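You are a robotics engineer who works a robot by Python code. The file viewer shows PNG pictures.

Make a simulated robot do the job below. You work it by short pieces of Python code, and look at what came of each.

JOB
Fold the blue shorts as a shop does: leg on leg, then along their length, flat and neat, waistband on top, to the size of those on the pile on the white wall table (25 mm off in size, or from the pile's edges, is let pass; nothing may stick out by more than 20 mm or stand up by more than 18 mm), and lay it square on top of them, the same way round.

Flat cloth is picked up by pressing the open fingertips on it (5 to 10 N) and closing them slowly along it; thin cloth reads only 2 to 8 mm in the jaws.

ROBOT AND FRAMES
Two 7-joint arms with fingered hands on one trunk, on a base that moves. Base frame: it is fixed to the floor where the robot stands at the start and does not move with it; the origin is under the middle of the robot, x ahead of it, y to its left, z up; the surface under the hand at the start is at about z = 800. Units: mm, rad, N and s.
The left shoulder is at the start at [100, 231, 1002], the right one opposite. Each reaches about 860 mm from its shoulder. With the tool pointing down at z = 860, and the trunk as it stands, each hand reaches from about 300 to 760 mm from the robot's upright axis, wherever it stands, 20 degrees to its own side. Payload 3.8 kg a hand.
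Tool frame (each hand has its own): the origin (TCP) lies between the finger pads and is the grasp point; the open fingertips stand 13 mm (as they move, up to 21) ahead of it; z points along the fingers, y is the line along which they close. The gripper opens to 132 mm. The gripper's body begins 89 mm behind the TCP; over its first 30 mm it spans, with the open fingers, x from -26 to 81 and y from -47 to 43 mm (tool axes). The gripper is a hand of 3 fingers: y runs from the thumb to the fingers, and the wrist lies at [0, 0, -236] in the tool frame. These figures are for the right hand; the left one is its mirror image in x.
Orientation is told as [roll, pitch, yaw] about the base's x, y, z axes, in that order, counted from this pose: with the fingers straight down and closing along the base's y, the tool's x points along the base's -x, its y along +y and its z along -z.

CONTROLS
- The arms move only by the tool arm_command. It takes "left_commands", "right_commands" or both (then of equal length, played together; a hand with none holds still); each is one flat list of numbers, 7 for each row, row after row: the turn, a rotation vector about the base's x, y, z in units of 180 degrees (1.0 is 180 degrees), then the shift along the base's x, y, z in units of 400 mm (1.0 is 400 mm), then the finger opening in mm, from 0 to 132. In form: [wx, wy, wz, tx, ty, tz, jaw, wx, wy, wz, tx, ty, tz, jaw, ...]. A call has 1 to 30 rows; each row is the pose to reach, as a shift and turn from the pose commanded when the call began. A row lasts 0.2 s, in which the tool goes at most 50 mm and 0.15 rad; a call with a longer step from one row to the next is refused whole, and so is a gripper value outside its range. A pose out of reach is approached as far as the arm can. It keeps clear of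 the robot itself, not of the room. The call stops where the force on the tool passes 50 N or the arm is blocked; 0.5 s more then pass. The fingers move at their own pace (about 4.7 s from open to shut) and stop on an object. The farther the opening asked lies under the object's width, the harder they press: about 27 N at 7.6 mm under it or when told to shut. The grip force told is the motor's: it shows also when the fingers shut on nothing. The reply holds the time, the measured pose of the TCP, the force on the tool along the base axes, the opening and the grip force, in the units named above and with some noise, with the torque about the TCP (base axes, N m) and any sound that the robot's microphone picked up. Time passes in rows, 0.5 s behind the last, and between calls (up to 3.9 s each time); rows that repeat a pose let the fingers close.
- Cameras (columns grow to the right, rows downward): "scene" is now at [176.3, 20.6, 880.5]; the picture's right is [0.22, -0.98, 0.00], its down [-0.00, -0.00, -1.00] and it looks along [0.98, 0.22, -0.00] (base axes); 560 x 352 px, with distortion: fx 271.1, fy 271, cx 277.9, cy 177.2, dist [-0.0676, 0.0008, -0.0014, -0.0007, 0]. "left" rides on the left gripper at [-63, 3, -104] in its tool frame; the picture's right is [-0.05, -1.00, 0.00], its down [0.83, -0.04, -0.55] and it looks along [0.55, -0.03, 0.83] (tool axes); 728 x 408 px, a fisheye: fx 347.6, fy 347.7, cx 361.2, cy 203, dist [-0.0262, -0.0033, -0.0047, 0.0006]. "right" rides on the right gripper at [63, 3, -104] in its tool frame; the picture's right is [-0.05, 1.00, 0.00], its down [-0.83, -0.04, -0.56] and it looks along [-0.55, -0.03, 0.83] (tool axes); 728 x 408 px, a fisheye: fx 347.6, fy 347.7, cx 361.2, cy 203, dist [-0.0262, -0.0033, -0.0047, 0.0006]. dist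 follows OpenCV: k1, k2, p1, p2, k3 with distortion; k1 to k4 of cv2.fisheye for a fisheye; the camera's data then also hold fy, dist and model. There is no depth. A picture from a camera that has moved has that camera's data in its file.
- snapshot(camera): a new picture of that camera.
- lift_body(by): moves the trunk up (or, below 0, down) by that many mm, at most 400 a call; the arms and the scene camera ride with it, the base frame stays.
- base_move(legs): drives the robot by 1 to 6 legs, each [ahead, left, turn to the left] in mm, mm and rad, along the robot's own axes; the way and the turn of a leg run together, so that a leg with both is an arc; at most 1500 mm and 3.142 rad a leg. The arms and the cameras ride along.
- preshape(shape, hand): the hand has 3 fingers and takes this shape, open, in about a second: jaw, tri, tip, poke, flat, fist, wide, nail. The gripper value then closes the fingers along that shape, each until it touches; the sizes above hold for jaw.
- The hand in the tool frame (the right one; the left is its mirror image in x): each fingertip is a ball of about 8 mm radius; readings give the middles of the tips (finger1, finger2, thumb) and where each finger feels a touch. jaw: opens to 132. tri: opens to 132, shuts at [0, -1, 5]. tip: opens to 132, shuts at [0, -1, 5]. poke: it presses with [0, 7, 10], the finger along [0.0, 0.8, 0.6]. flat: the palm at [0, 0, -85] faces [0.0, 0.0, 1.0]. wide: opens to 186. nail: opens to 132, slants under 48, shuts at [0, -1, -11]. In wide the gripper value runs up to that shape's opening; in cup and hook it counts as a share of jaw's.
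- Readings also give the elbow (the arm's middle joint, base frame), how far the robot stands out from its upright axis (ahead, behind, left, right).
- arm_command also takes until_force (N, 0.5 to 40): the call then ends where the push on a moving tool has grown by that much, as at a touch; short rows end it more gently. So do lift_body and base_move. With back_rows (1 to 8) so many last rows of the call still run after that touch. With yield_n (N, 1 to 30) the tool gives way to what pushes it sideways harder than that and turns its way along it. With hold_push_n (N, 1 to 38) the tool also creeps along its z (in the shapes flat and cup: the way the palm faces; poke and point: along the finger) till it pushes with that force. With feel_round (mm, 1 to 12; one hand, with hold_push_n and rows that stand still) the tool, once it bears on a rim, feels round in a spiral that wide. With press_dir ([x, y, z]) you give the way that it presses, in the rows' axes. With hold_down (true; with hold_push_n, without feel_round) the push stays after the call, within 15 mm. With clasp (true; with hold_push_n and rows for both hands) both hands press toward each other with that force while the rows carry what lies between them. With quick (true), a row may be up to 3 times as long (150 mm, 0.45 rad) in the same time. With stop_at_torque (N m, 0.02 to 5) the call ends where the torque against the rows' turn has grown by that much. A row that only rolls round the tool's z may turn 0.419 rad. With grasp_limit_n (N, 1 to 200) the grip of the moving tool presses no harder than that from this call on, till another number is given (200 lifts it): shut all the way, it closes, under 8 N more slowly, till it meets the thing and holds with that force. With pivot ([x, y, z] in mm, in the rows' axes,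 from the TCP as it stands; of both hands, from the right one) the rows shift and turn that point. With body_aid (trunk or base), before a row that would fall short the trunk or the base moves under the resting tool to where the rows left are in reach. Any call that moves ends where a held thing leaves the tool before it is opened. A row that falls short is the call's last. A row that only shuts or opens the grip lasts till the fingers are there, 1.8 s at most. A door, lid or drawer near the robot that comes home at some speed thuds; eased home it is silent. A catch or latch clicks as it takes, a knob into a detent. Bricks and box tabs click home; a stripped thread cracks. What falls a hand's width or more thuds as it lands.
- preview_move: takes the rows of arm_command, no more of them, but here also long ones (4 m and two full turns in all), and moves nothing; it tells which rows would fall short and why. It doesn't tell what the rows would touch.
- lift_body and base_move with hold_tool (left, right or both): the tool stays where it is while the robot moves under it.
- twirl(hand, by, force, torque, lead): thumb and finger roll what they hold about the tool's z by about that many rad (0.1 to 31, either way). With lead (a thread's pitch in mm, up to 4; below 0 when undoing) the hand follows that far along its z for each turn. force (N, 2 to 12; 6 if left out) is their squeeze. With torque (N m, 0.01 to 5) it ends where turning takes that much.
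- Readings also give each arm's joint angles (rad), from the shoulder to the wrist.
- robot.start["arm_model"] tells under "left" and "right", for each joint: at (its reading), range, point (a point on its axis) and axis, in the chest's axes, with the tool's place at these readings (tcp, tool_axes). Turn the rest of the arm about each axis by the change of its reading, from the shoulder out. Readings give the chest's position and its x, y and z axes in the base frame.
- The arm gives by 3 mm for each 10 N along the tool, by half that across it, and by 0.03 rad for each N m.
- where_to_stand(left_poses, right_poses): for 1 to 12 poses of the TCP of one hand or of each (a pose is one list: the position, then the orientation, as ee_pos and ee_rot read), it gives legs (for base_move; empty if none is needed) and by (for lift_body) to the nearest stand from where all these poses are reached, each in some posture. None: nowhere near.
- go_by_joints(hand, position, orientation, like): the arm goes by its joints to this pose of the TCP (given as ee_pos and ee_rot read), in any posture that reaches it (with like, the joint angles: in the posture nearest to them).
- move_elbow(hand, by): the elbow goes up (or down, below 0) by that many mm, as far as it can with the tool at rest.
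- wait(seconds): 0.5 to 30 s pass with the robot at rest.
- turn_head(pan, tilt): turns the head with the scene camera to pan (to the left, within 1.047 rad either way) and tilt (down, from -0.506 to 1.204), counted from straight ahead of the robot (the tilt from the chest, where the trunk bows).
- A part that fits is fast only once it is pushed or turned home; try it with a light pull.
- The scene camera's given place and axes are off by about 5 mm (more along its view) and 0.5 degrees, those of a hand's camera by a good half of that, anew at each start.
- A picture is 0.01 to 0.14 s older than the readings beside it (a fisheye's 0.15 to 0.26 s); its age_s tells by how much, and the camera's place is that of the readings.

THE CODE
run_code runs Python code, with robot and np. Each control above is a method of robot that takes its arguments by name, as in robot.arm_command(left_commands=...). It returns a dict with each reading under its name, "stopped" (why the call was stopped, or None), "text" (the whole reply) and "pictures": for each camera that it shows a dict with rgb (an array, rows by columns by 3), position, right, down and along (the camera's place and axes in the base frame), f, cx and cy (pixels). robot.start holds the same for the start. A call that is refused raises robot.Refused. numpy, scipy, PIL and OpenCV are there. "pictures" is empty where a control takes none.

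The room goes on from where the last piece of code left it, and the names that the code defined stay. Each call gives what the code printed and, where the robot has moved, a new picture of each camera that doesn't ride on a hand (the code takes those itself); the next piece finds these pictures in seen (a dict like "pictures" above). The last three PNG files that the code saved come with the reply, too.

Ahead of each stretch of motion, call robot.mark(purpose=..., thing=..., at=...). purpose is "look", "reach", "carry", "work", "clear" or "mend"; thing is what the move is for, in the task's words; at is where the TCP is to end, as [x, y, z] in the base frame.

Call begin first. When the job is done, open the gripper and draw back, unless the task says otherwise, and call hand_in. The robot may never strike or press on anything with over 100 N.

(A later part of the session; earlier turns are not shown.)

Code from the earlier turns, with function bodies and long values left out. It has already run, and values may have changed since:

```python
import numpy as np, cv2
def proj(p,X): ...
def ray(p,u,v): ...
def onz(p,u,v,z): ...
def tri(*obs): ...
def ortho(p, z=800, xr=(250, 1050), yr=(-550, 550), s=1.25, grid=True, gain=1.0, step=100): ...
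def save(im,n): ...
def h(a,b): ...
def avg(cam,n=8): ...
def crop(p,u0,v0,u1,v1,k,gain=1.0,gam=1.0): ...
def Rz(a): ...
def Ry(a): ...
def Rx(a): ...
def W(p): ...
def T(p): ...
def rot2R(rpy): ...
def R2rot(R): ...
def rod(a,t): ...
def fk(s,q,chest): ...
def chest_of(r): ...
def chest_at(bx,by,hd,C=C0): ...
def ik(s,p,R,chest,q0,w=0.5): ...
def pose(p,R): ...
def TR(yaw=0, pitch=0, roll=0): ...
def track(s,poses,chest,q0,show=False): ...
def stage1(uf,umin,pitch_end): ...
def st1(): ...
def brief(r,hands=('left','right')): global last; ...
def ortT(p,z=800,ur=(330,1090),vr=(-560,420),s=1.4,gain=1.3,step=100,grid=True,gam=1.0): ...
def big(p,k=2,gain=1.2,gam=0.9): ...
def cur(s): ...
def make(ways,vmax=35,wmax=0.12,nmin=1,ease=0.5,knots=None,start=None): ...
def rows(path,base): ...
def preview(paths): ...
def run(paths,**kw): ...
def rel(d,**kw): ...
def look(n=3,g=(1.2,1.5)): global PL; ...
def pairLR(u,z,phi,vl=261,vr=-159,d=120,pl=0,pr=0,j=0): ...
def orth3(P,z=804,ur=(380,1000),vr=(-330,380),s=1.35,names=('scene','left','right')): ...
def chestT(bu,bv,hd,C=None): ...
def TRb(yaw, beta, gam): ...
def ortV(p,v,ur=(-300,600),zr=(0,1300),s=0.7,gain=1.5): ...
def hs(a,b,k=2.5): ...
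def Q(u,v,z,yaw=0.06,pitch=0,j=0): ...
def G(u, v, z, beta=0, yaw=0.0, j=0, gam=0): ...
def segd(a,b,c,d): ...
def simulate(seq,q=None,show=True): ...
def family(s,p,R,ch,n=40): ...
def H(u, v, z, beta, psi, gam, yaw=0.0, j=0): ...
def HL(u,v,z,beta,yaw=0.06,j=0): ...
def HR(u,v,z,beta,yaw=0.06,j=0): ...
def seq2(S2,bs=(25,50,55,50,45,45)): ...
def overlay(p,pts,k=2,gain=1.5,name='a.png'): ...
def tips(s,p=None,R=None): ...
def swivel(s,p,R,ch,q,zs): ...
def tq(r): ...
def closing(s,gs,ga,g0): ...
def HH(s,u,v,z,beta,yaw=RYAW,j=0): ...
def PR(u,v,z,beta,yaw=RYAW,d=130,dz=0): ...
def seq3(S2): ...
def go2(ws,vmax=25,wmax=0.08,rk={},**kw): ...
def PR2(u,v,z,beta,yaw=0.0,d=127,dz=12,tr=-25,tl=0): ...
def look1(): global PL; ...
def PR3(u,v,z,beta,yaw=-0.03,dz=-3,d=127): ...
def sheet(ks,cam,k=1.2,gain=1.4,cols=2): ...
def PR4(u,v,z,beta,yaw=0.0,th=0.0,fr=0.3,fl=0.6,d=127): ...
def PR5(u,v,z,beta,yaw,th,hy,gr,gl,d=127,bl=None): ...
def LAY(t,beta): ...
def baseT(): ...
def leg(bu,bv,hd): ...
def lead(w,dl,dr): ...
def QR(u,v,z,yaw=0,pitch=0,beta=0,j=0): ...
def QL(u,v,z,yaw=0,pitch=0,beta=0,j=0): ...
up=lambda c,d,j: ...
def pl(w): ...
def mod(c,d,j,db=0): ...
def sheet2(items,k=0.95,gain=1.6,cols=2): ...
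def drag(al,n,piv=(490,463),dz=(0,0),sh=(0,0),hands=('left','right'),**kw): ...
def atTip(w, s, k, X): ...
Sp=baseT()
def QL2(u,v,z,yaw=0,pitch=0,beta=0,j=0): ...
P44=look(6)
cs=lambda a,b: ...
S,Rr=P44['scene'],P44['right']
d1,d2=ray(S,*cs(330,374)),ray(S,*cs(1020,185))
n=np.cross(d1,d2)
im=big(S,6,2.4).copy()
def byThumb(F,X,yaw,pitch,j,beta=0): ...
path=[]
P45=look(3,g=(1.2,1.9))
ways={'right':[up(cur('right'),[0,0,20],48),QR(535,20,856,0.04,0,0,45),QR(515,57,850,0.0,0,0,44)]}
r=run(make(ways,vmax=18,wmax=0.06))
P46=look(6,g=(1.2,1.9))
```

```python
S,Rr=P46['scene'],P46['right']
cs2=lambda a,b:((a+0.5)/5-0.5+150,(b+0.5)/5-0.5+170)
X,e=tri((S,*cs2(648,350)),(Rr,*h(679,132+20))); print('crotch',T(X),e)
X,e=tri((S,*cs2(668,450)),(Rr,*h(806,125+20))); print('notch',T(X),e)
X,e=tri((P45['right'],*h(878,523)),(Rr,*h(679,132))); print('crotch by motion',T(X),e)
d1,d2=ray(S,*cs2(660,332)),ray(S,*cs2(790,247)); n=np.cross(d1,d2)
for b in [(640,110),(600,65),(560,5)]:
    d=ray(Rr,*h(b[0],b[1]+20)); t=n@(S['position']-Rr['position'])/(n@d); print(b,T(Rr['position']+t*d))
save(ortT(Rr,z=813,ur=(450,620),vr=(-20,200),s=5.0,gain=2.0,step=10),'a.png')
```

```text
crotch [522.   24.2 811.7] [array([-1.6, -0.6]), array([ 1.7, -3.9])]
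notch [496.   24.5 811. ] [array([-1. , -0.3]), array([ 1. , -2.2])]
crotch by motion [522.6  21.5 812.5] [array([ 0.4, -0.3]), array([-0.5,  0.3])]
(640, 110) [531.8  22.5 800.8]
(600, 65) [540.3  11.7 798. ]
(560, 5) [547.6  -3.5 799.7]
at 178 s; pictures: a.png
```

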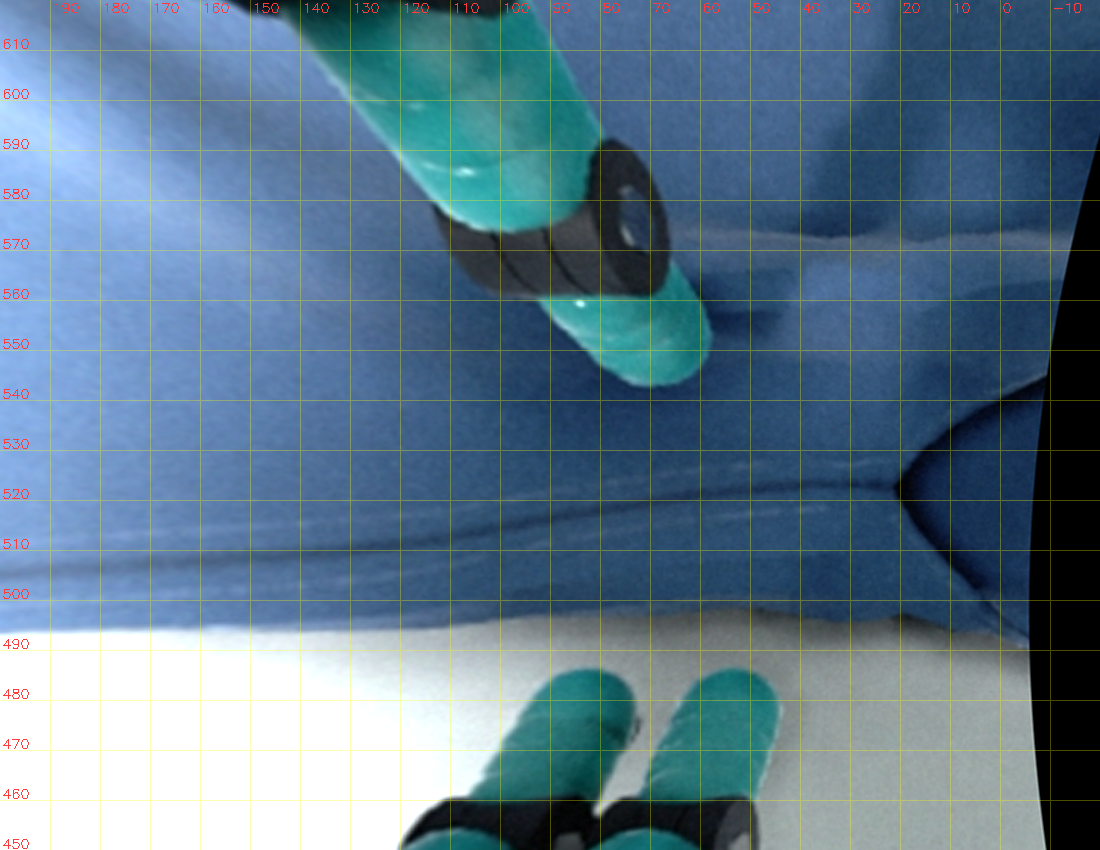

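```python
def byFing(F,X,yaw,pitch,j,beta=0):
    w=F(0,0,0,yaw,pitch,beta,j); return (W(X)-w[1]@np.array([0,(j/2+8),5.0]),w[1],j)
ways={'right':[byFing(QR,[505,40,834],0,-2.5,35),byFing(QR,[505,39,815.0],0,-2.5,34)]}
r=run(make(ways,vmax=6,wmax=0.05,knots=[0,4,8],nmin=8)); tq(r); print([T(x).round(1).tolist() for x in tips('right')])
P47=look(2,g=(1.2,1.9))
```

```text
t 181.0 stopped None
  left T [ 750.7 -184.3  824.2] z_ax [0.06, -0.4, -0.91] y_ax [0.9, -0.38, 0.23] F [-0.9  1.9  7.8] gap 44.4 grip 0.0 elb [ 590.5  160.9 1112. ]
     q [1.56, 0.44, -1.4, 0.72, -1.44, 0.93, -2.5] tips [[-12.3, 30.8, 5.0], [11.7, 30.0, 5.0], [-0.4, -30.8, 4.4]]
  right T [530.   38.7 821.8] z_ax [0.05, -0.0, -1.0] y_ax [-1.0, -0.0, -0.05] F [ 0.1 -0.   1.3] gap 36.0 grip 0.0 elb [ 381.4 -163.1 1230. ]
     q [2.04, 0.19, -1.91, 1.54, -1.36, 0.91, 1.12] tips [[11.5, 25.6, 4.8], [-13.1, 25.9, 4.9], [0.1, -27.2, 4.1]]
  base T [151.  136.5] -0.54 chest [ 151.2  132.8 1165.8] pitch 0.219 out [730.0, 280.0, 320.0, 310.0] trunk [-461.0, 21.0]
   ['left_still pressing with: 7', 'left_touch: [-, -, [4.8, -34.8, 13.7]]', "right joints allow a turn about the tool's z of: [2.793, -4.014]"]
left tool F [-1.4  0.3 -8. ] tool M (Ncm) [20.2 -0.6  0. ] tip bottoms z [822.8, 814.5, 805.3]
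right tool F [ 0.  -0.2 -1.3] tool M (Ncm) [-9.3  1.8 -0.1] tip bottoms z [807.8, 807.6, 811.0]
[[504.6, 27.1, 815.8], [504.3, 51.7, 815.6], [557.3, 38.6, 819.0]]
at 181 s; pictures: scene, a.png, b.png, c.png
```

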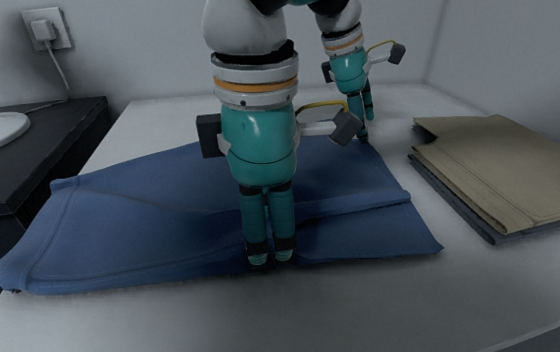

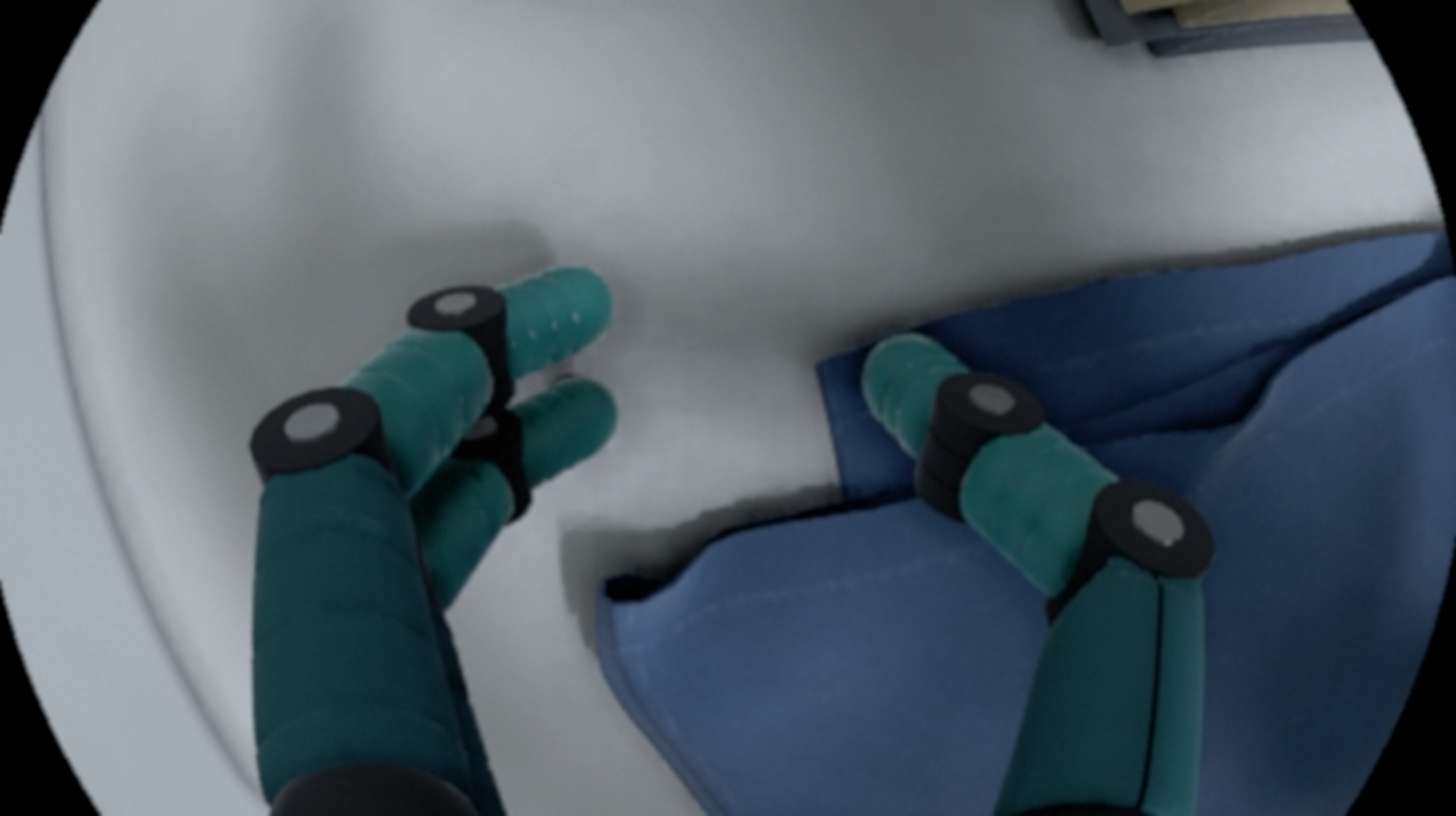

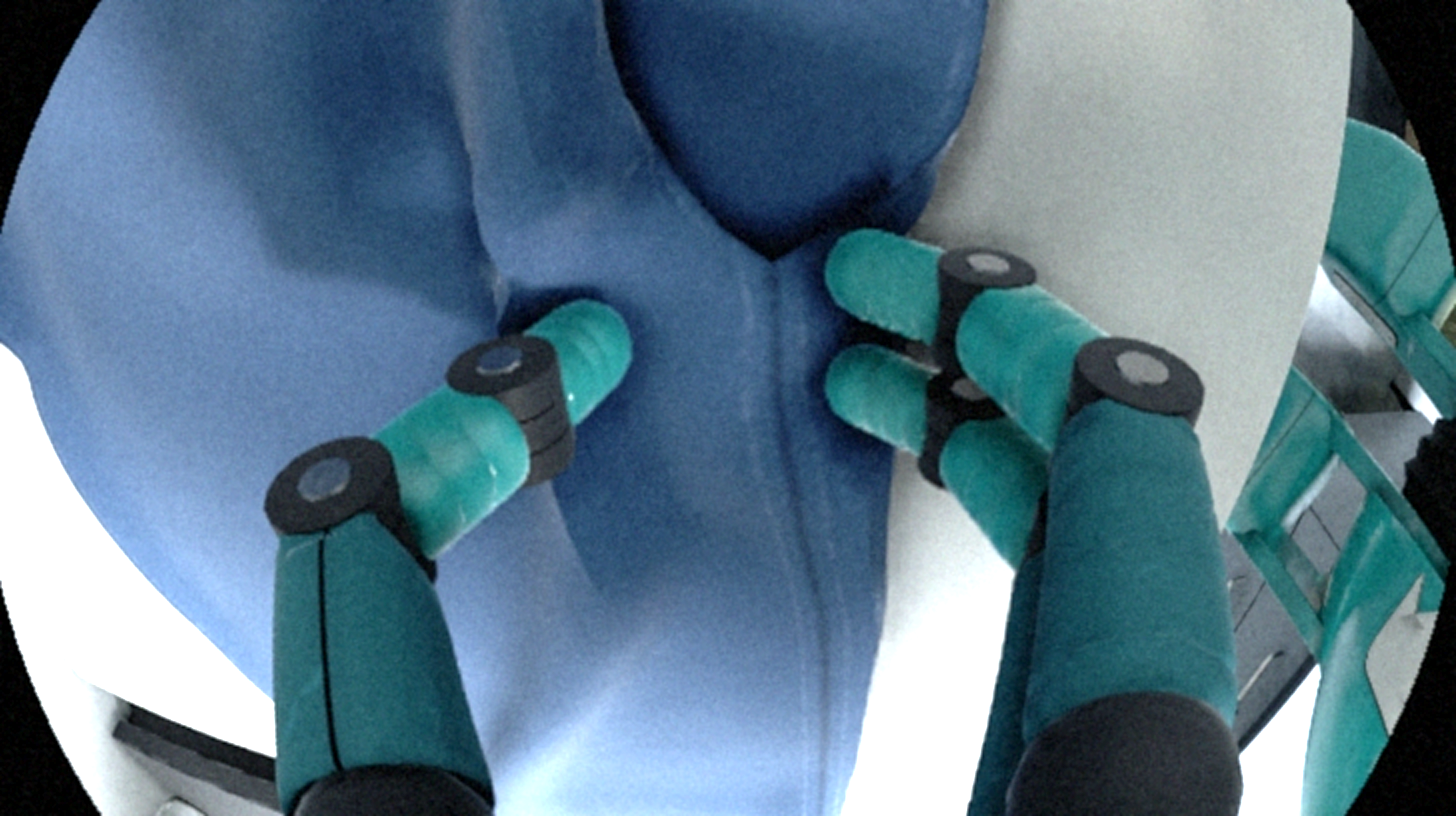

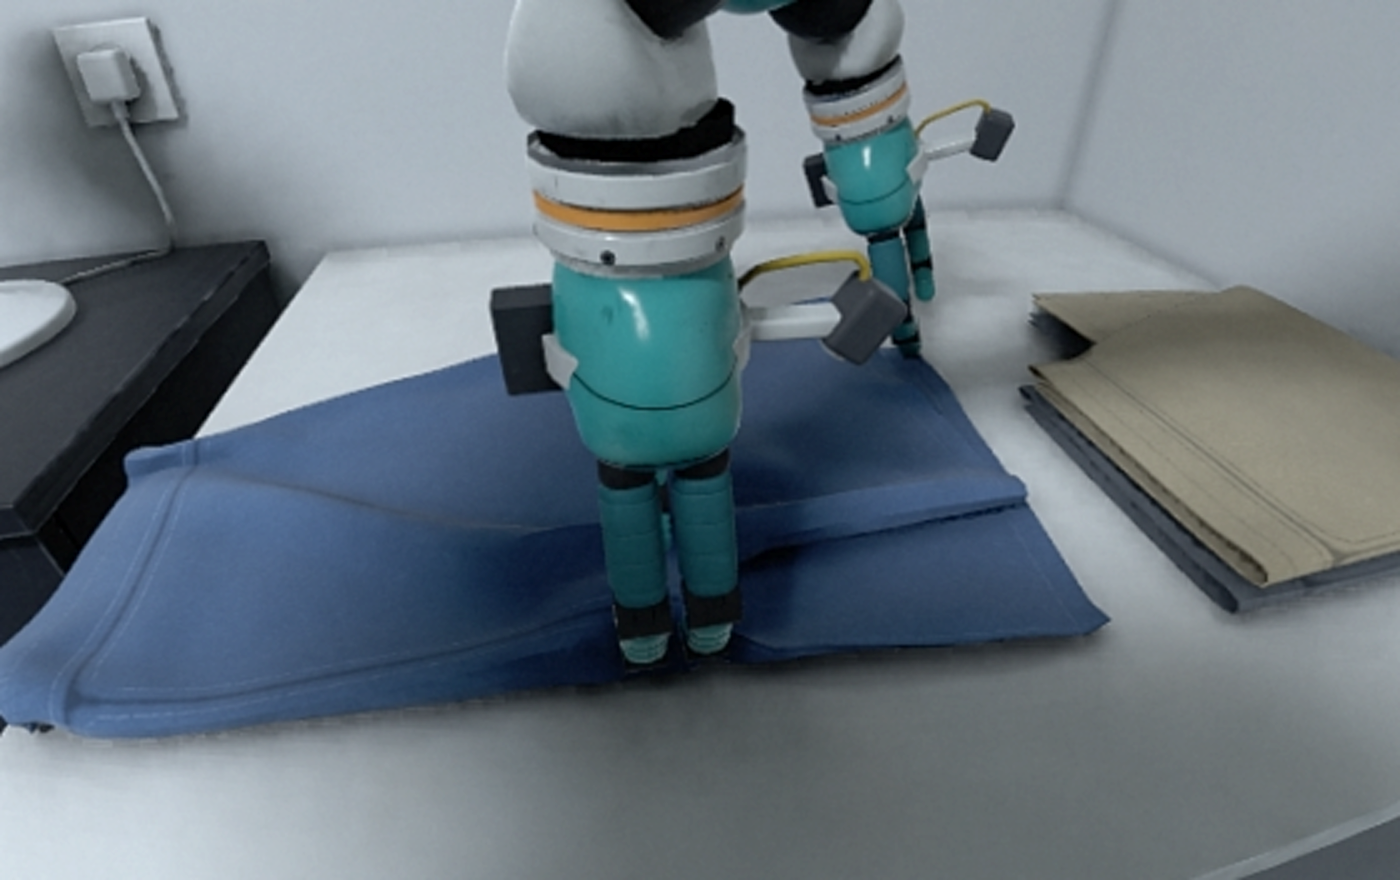

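```python
path=[byFing(QR,[505,39,814.4],0,-2.0,j) for j in [32,28,24,20,16,12,8,4]]
w=byFing(QR,[505,39,814.4],0,-2.0,3); path+=[(w[0],w[1],0)]*4
r=run({'right':path},grasp_limit_n=12); tq(r); print([T(x).round(1).tolist() for x in tips('right')])
P48=look(2,g=(1.2,1.9))
```

```text
t 184.3 stopped None
  left T [ 750.6 -184.2  824.6] z_ax [0.06, -0.4, -0.91] y_ax [0.9, -0.38, 0.23] F [-0.6  2.4  8.2] gap 42.8 grip 0.1 elb [ 590.2  160.  1111.8]
     q [1.56, 0.44, -1.4, 0.72, -1.44, 0.93, -2.5] tips [[-12.3, 30.8, 5.0], [11.7, 30.0, 5.0], [-0.3, -30.6, 5.8]]
  right T [514.8  39.1 820.6] z_ax [0.03, -0.0, -1.0] y_ax [-1.0, -0.0, -0.03] F [0.9 0.8 3.5] gap 4.4 grip 12.4 elb [ 379.8 -165.9 1233.1]
     q [2.05, 0.2, -1.92, 1.6, -1.37, 0.9, 1.16] tips [[12.0, 8.0, 4.7], [-12.1, 8.1, 3.3], [0.3, -5.6, 1.8]]
  base T [151.  136.5] -0.54 chest [ 151.2  133.  1165.7] pitch 0.219 out [730.0, 280.0, 320.0, 310.0] trunk [-461.0, 21.0]
   ['left_mean force: [-0.94, 2.27, 8.21]', 'left_still pressing with: 7', 'left_touch: [-, -, [4.7, -35.0, 14.4]]', 'right_mean force: [1.08, 0.85, 2.87]', "right joints allow a turn about the tool's z of: [2.967, -4.189]"]
left tool F [-1.   0.4 -8.5] tool M (Ncm) [25.1 -1.4  1.3] tip bottoms z [823.1, 814.9, 804.5]
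right tool F [-0.8 -1.  -3.5] tool M (Ncm) [-4.2 -6.6  0.2] tip bottoms z [807.7, 809.0, 811.0]
[[507.0, 27.1, 815.7], [506.8, 51.2, 817.0], [520.5, 38.8, 819.0]]
at 184 s; pictures: scene, a.png, b.png, c.png
```

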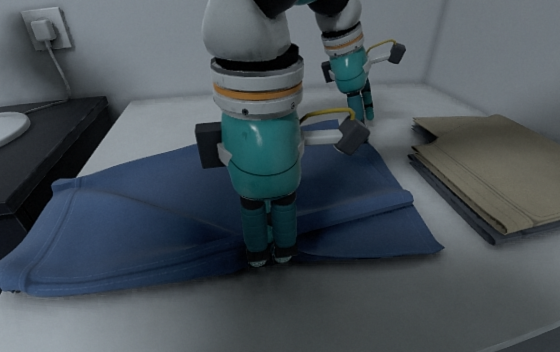

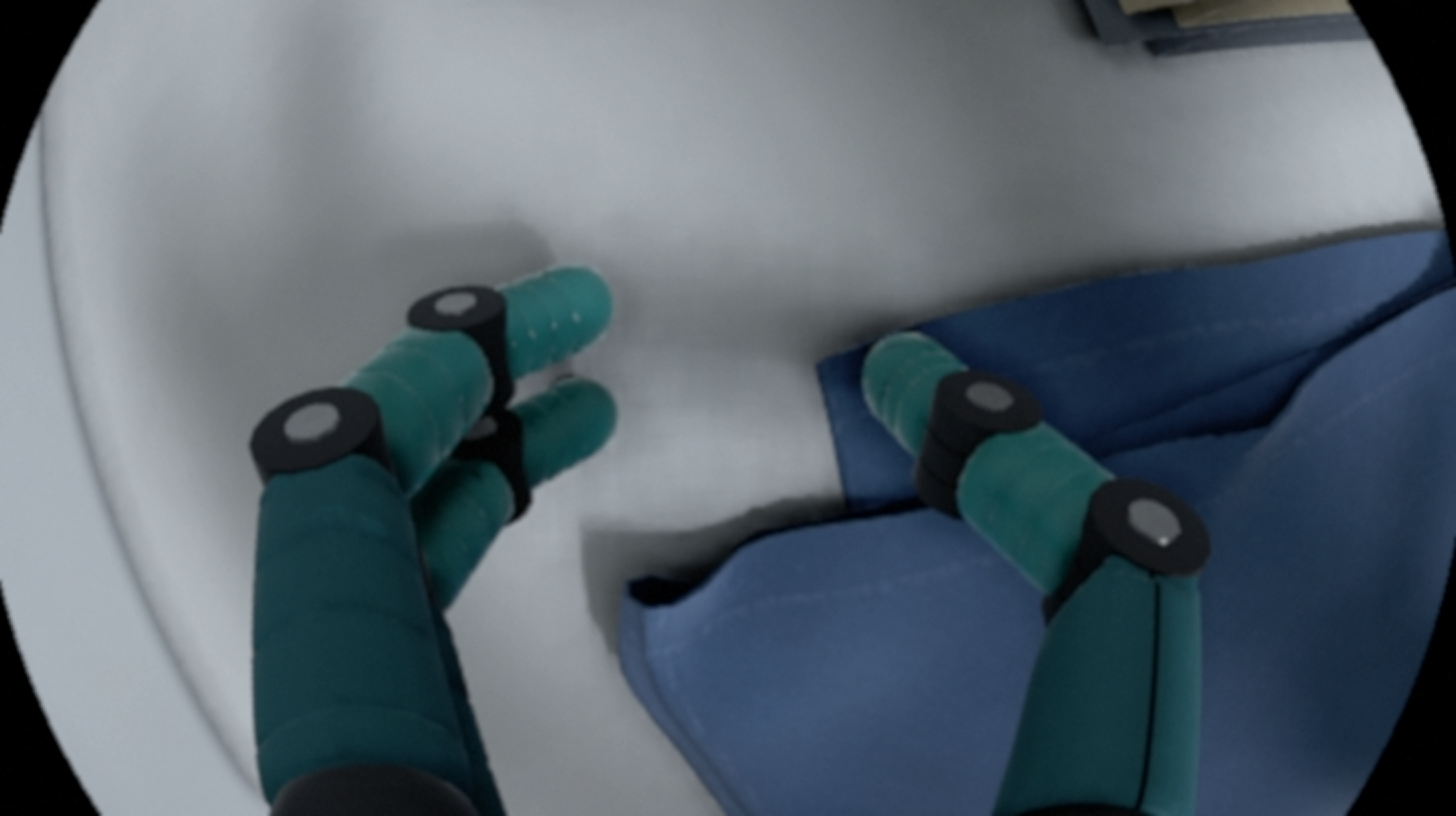

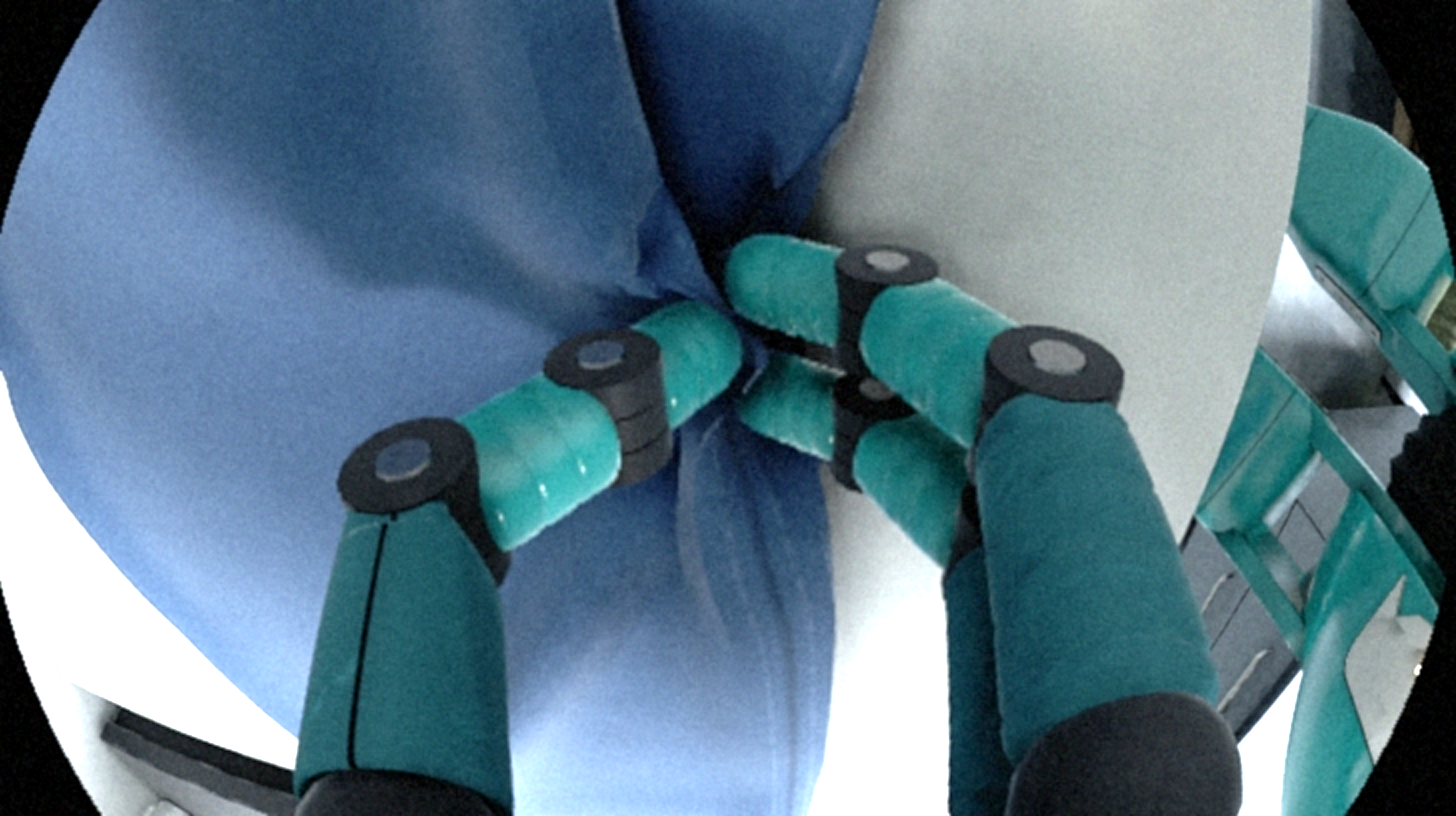

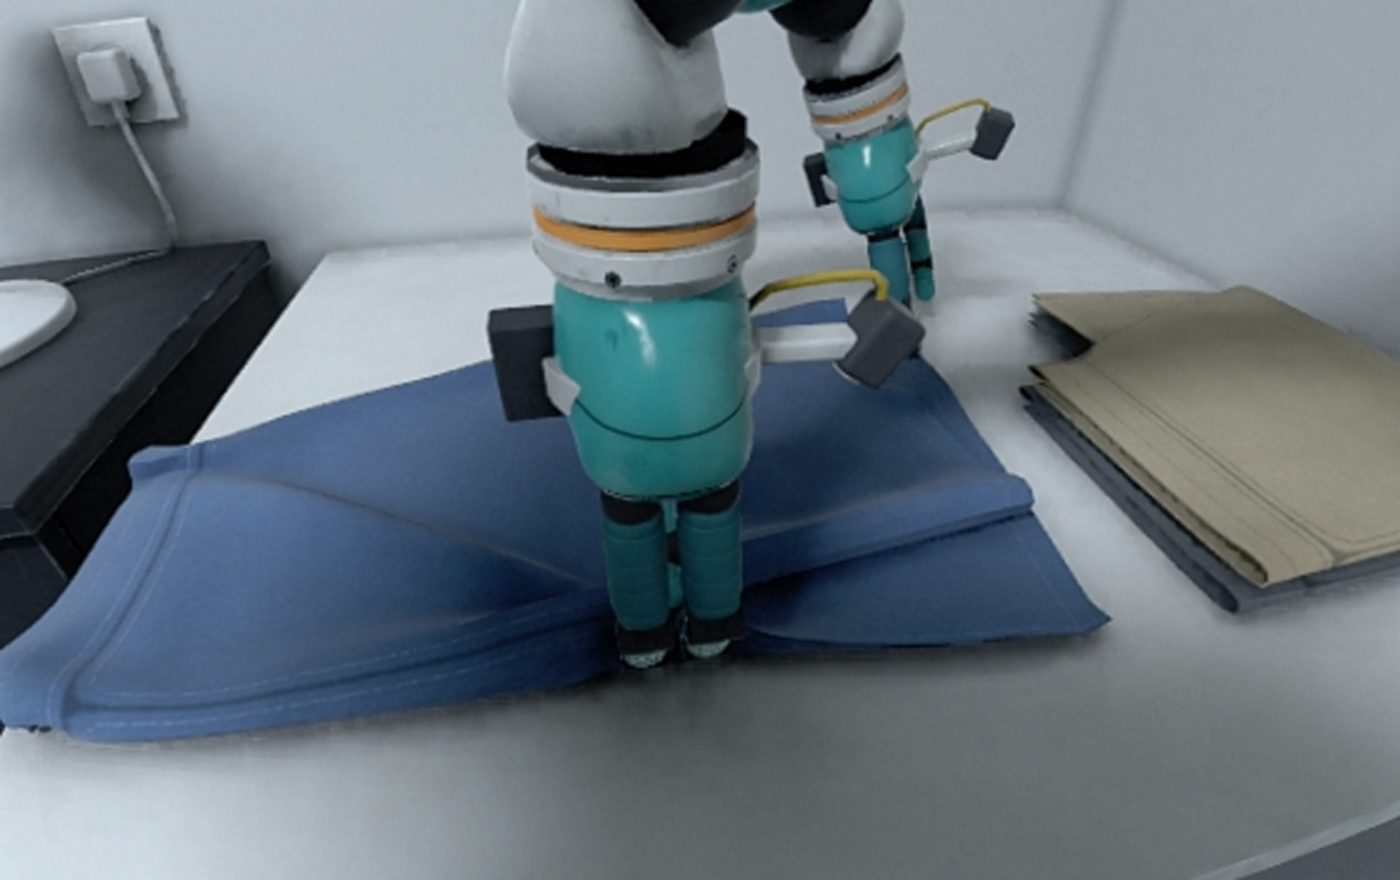

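```python
robot.mark(purpose='work',thing='blue shorts',at=[float(x) for x in W([483,38,840])])
ways={'right':[QR(510,39,836,0,-3,0,0),QR(485,38,842,-0.05,-5,0,0)]}
r=run(make(ways,vmax=7,wmax=0.05)); tq(r)
P49=look(2,g=(1.2,1.9))
```

```text
t 186.2 stopped None
  left T [ 751.1 -184.7  823.8] z_ax [0.06, -0.4, -0.91] y_ax [0.9, -0.38, 0.23] F [-0.4  1.7  6.1] gap 46.0 grip 0.1 elb [ 590.2  160.  1111.8]
     q [1.56, 0.44, -1.4, 0.72, -1.44, 0.93, -2.5] tips [[-12.3, 30.8, 5.0], [11.7, 30.0, 5.0], [0.3, -32.2, 3.8]]
  right T [484.7  37.4 840.4] z_ax [0.09, -0.01, -1.0] y_ax [-0.99, 0.05, -0.09] F [ 1.2  0.1 -0.6] gap 2.0 grip 12.2 elb [ 371.3 -170.8 1267.1]
     q [2.14, 0.26, -1.94, 1.8, -1.47, 0.84, 1.4] tips [[11.7, 6.8, 4.7], [-12.0, 7.1, 4.8], [0.3, -5.6, 1.8]]
  base T [151.  136.5] -0.54 chest [ 151.5  132.6 1165.7] pitch 0.22 out [730.0, 280.0, 320.0, 310.0] trunk [-461.0, 21.0]
   ['left_still pressing with: 7', 'left_touch: [-, -, [5.5, -35.6, 14.3]]', "right joints allow a turn about the tool's z of: [3.316, -4.363]"]
left tool F [-0.8  0.4 -6.3] tool M (Ncm) [20.7 -8.4  1.2] tip bottoms z [822.4, 814.1, 804.9]
right tool F [-0.2 -1.2  0.7] tool M (Ncm) [-6.9 -1.6 -0.9] tip bottoms z [827.2, 827.0, 831.1]
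at 186 s; pictures: scene, a.png, b.png, c.png
```

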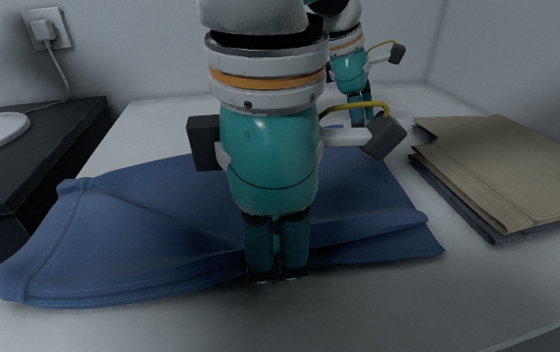

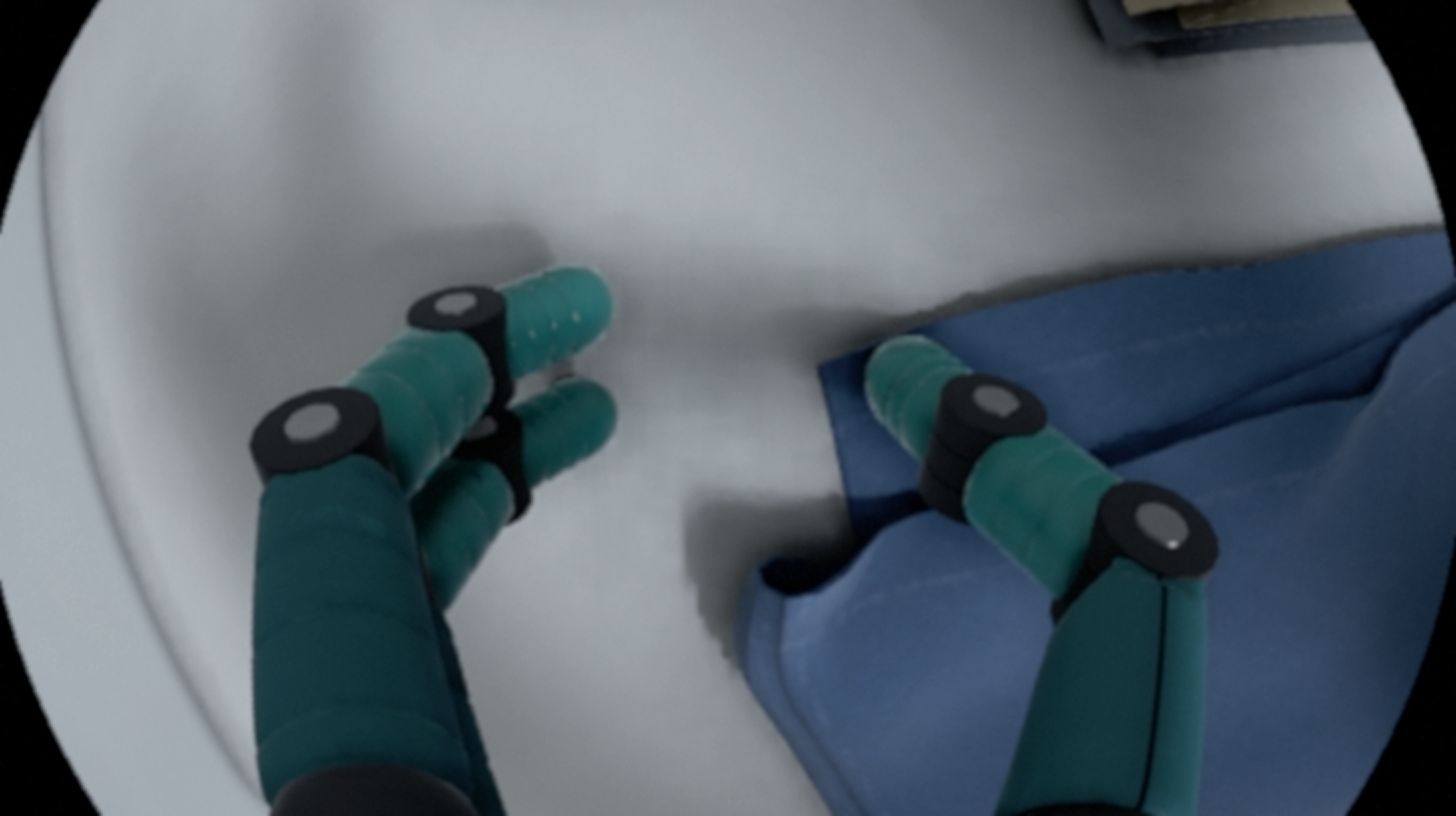

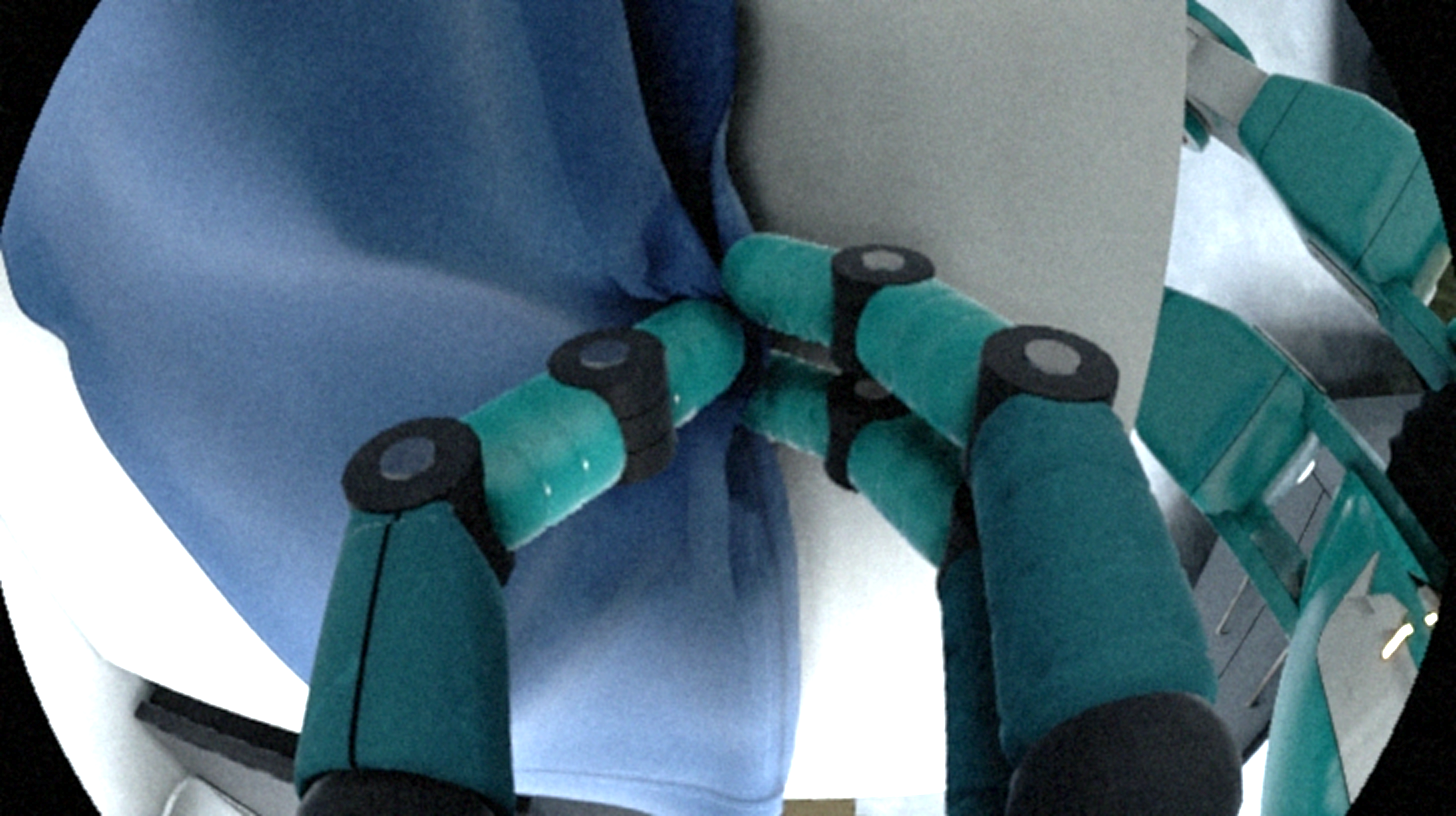

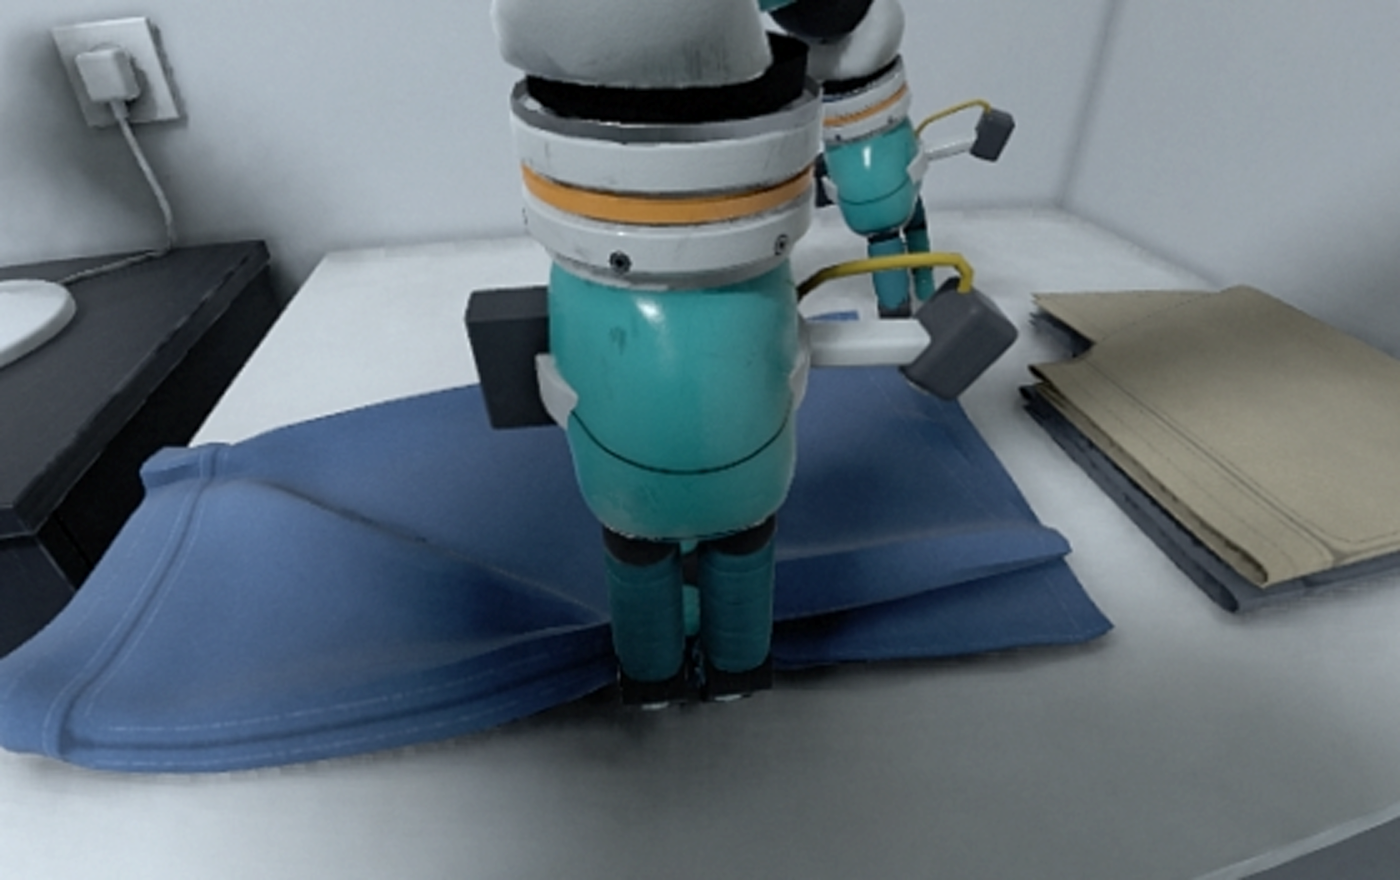

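```python
P49=look(6)
save(ortT(P49['scene'],z=810,ur=(400,850),vr=(-230,370),s=2.1,gain=2.1,step=25),'c.png')
save(ortT(P49['right'],z=810,ur=(400,850),vr=(-130,370),s=2.1,gain=1.8,step=25),'b.png')
save(ortT(P49['left'],z=810,ur=(500,850),vr=(-230,120),s=2.6,gain=1.9,step=25),'a.png')
```

```text
at 186 s; pictures: c.png, b.png, a.png
```

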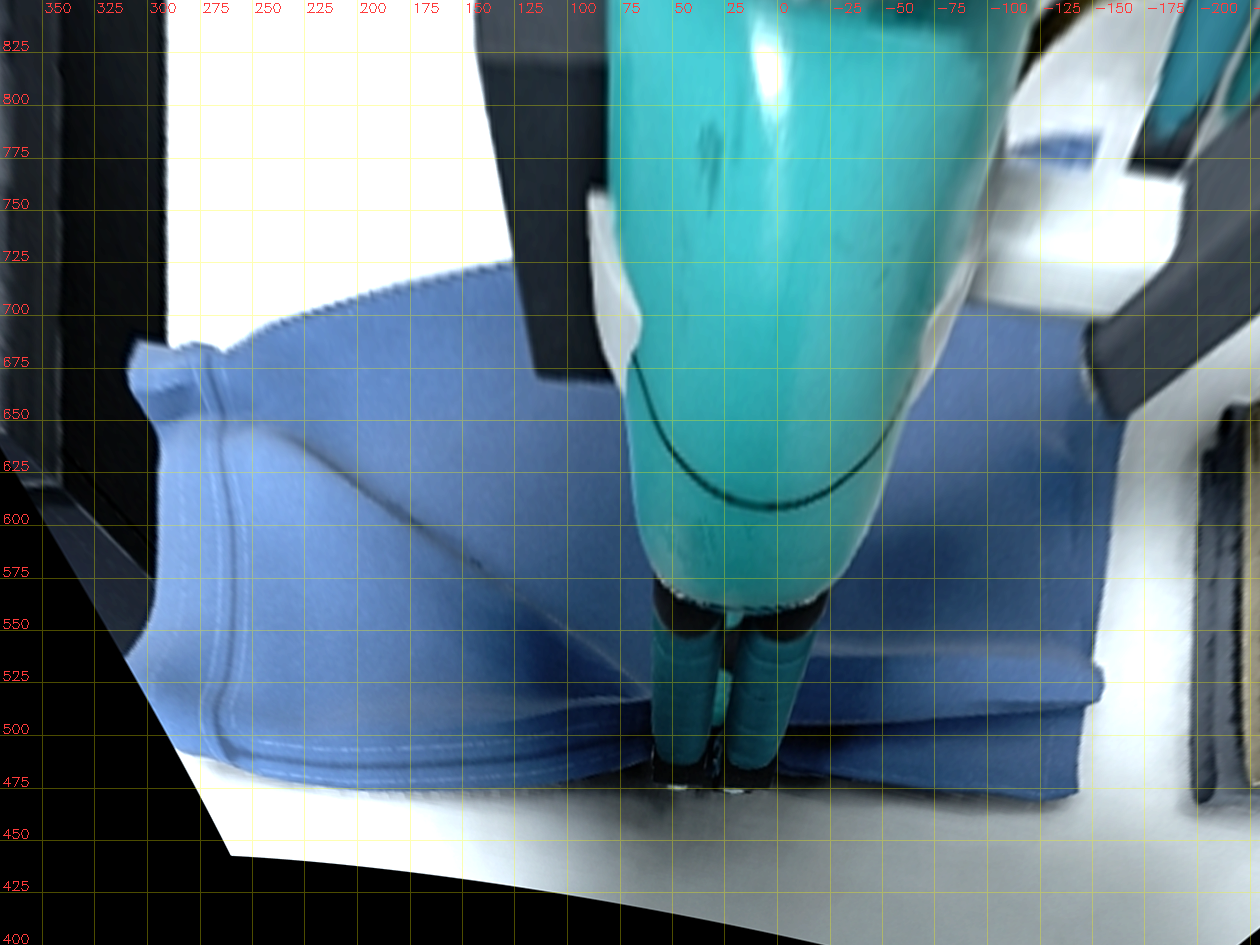

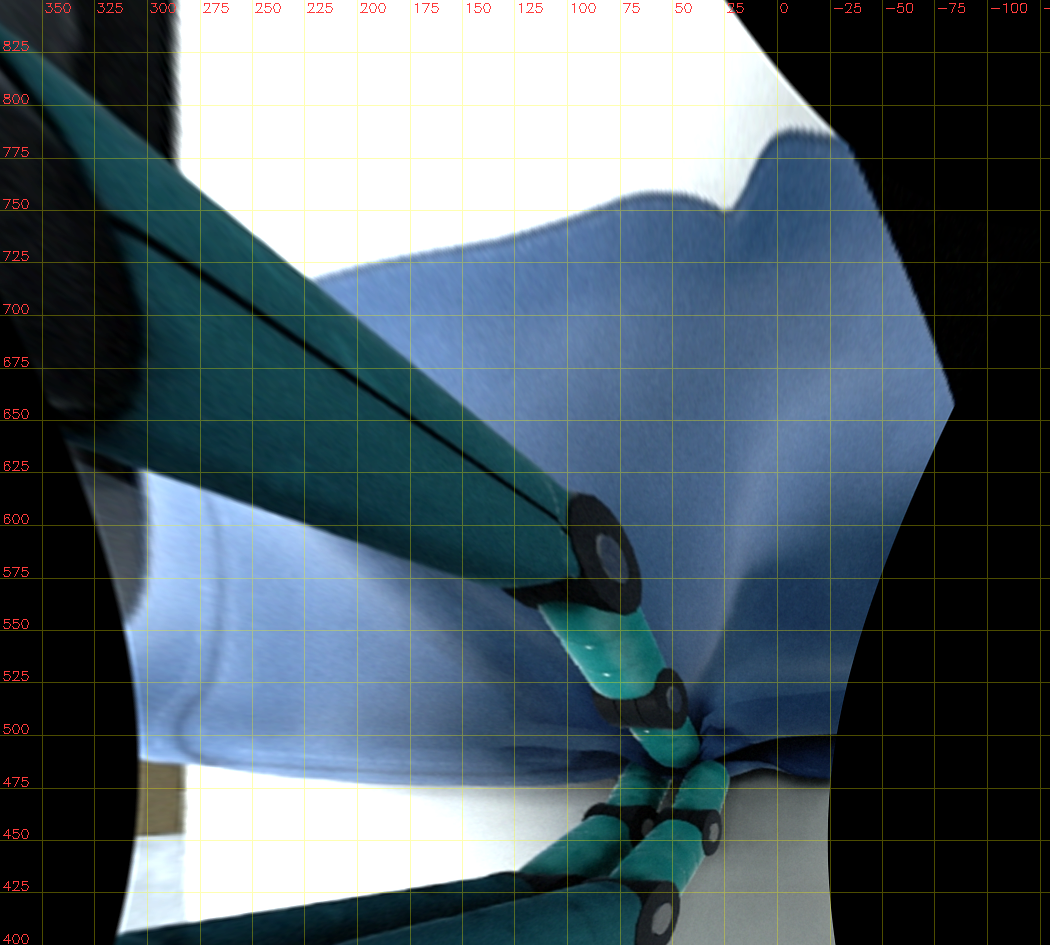

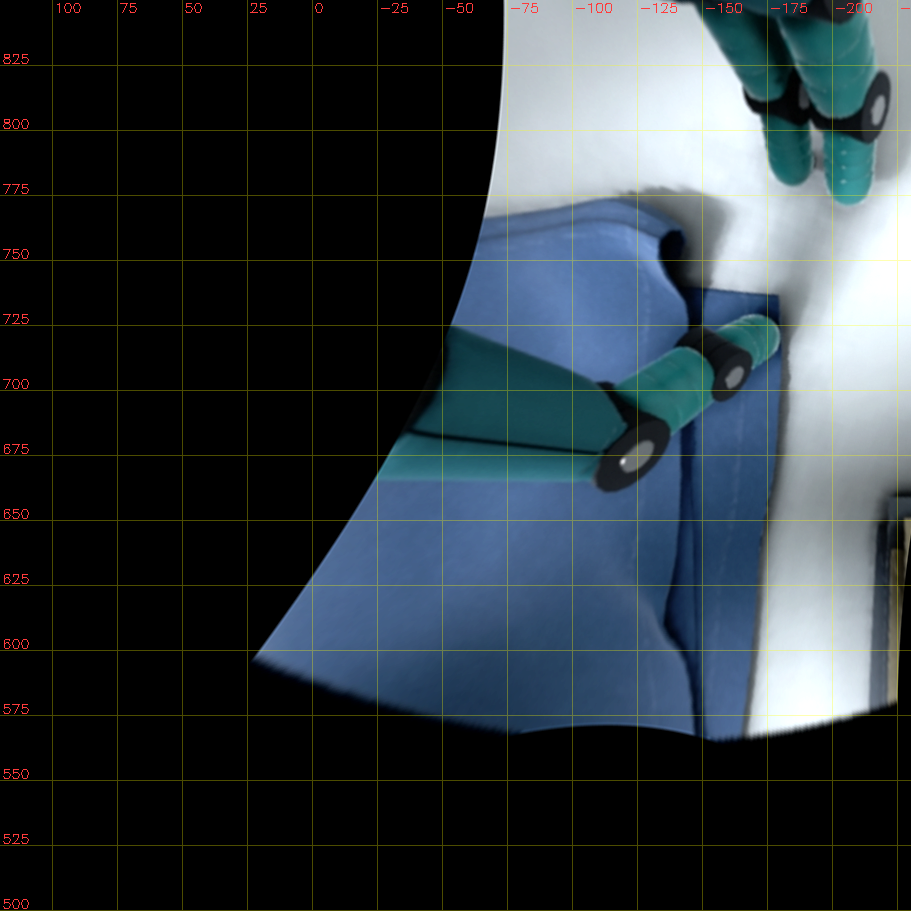

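```python
Lw=byThumb(QL,[736,-117,846],0.0,4,36,beta=17)
print(simulate([(Sp,up(Lw,[0,0,-31],36),(cur('right')[0],cur('right')[1],0))]))
robot.mark(purpose='reach',thing='blue shorts',at=[float(x) for x in Lw[0]-[0,0,31]])
ways={'left':[up(cur('left'),[0,0,24],43),Lw]}
pa=make(ways,vmax=16,wmax=0.09,knots=[0,2,8]); 
t=robot.preview_move(left_commands=rows(pa['left'],cur('left')))['text']; print(t[:250])
if 'every row is in reach' in t:
    r=run(pa); P50=look(4,g=(1.6,1.9)); print([T(x).round(1).tolist() for x in tips('left')])
    save(ortT(P50['left'],z=812,ur=(640,850),vr=(-230,120),s=3.4,gain=1.9,step=25),'b.png')
```

```text
[150.97, 136.55, -0.54] [484.7  37.4 840.4] err 0 0 L [1.5, 0.5, -1.4, 0.6, -1.3, 1.1, -2.2] R [2.1, 0.3, -1.9, 1.8, -1.5, 0.8, 1.4] elbR [ 371. -169. 1269.] elbL [ 598.  180. 1112.] dd 194
{'e': np.float64(0.00010461593984826238), 'ev': np.float64(-168.65651254260013), 'q6': np.float64(0.8292836215390016), 'dd': np.float64(175.78090543245568)}
every row is in reach
left fingertips at the last pose, as now bent (base frame): [[803.0, -28.0, 841.0], [800.0, -5.0, 834.0], [739.0, -23.0, 842.0]]
t 188.9 stopped None
  left T [ 762.3 -116.9  844.8] z_ax [-0.07, -0.29, -0.95] y_ax [1.0, -0.02, -0.06] F [ 0.1 -0.  -0.4] gap 36.0 grip 0.0 elb [ 607.3  190.2 1129.1]
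     q [1.58, 0.55, -1.38, 0.74, -1.32, 1.15, -2.17] tips [[-11.6, 27.8, 4.7], [12.0, 26.4, 4.8], [-0.1, -26.9, 4.5]]
  right T [485.3  37.5 840.2] z_ax [0.09, -0.01, -1.0] y_ax [-0.99, 0.05, -0.09] F [ 1.1  0.2 -0.6] gap 2.0 grip 12.0 elb [ 371.3 -170.8 1267.1]
     q [2.14, 0.26, -1.94, 1.8, -1.47, 0.84, 1.4] tips [[11.7, 6.8, 4.7], [-12.0, 7.1, 4.8], [0.3, -5.6, 1.8]]
  base T [151.  136.5] -0.54 chest [ 151.9  132.2 1165.7] pitch 0.22 out [710.0, 280.0, 360.0, 310.0] trunk [-461.0, 21.0]
   ["left joints allow a turn about the tool's z of: [0.698, -5.236]"]
[[789.7, -130.0, 841.9], [788.4, -107.4, 835.0], [735.2, -117.6, 842.3]]
at 189 s; pictures: scene, a.png, c.png, b.png
```

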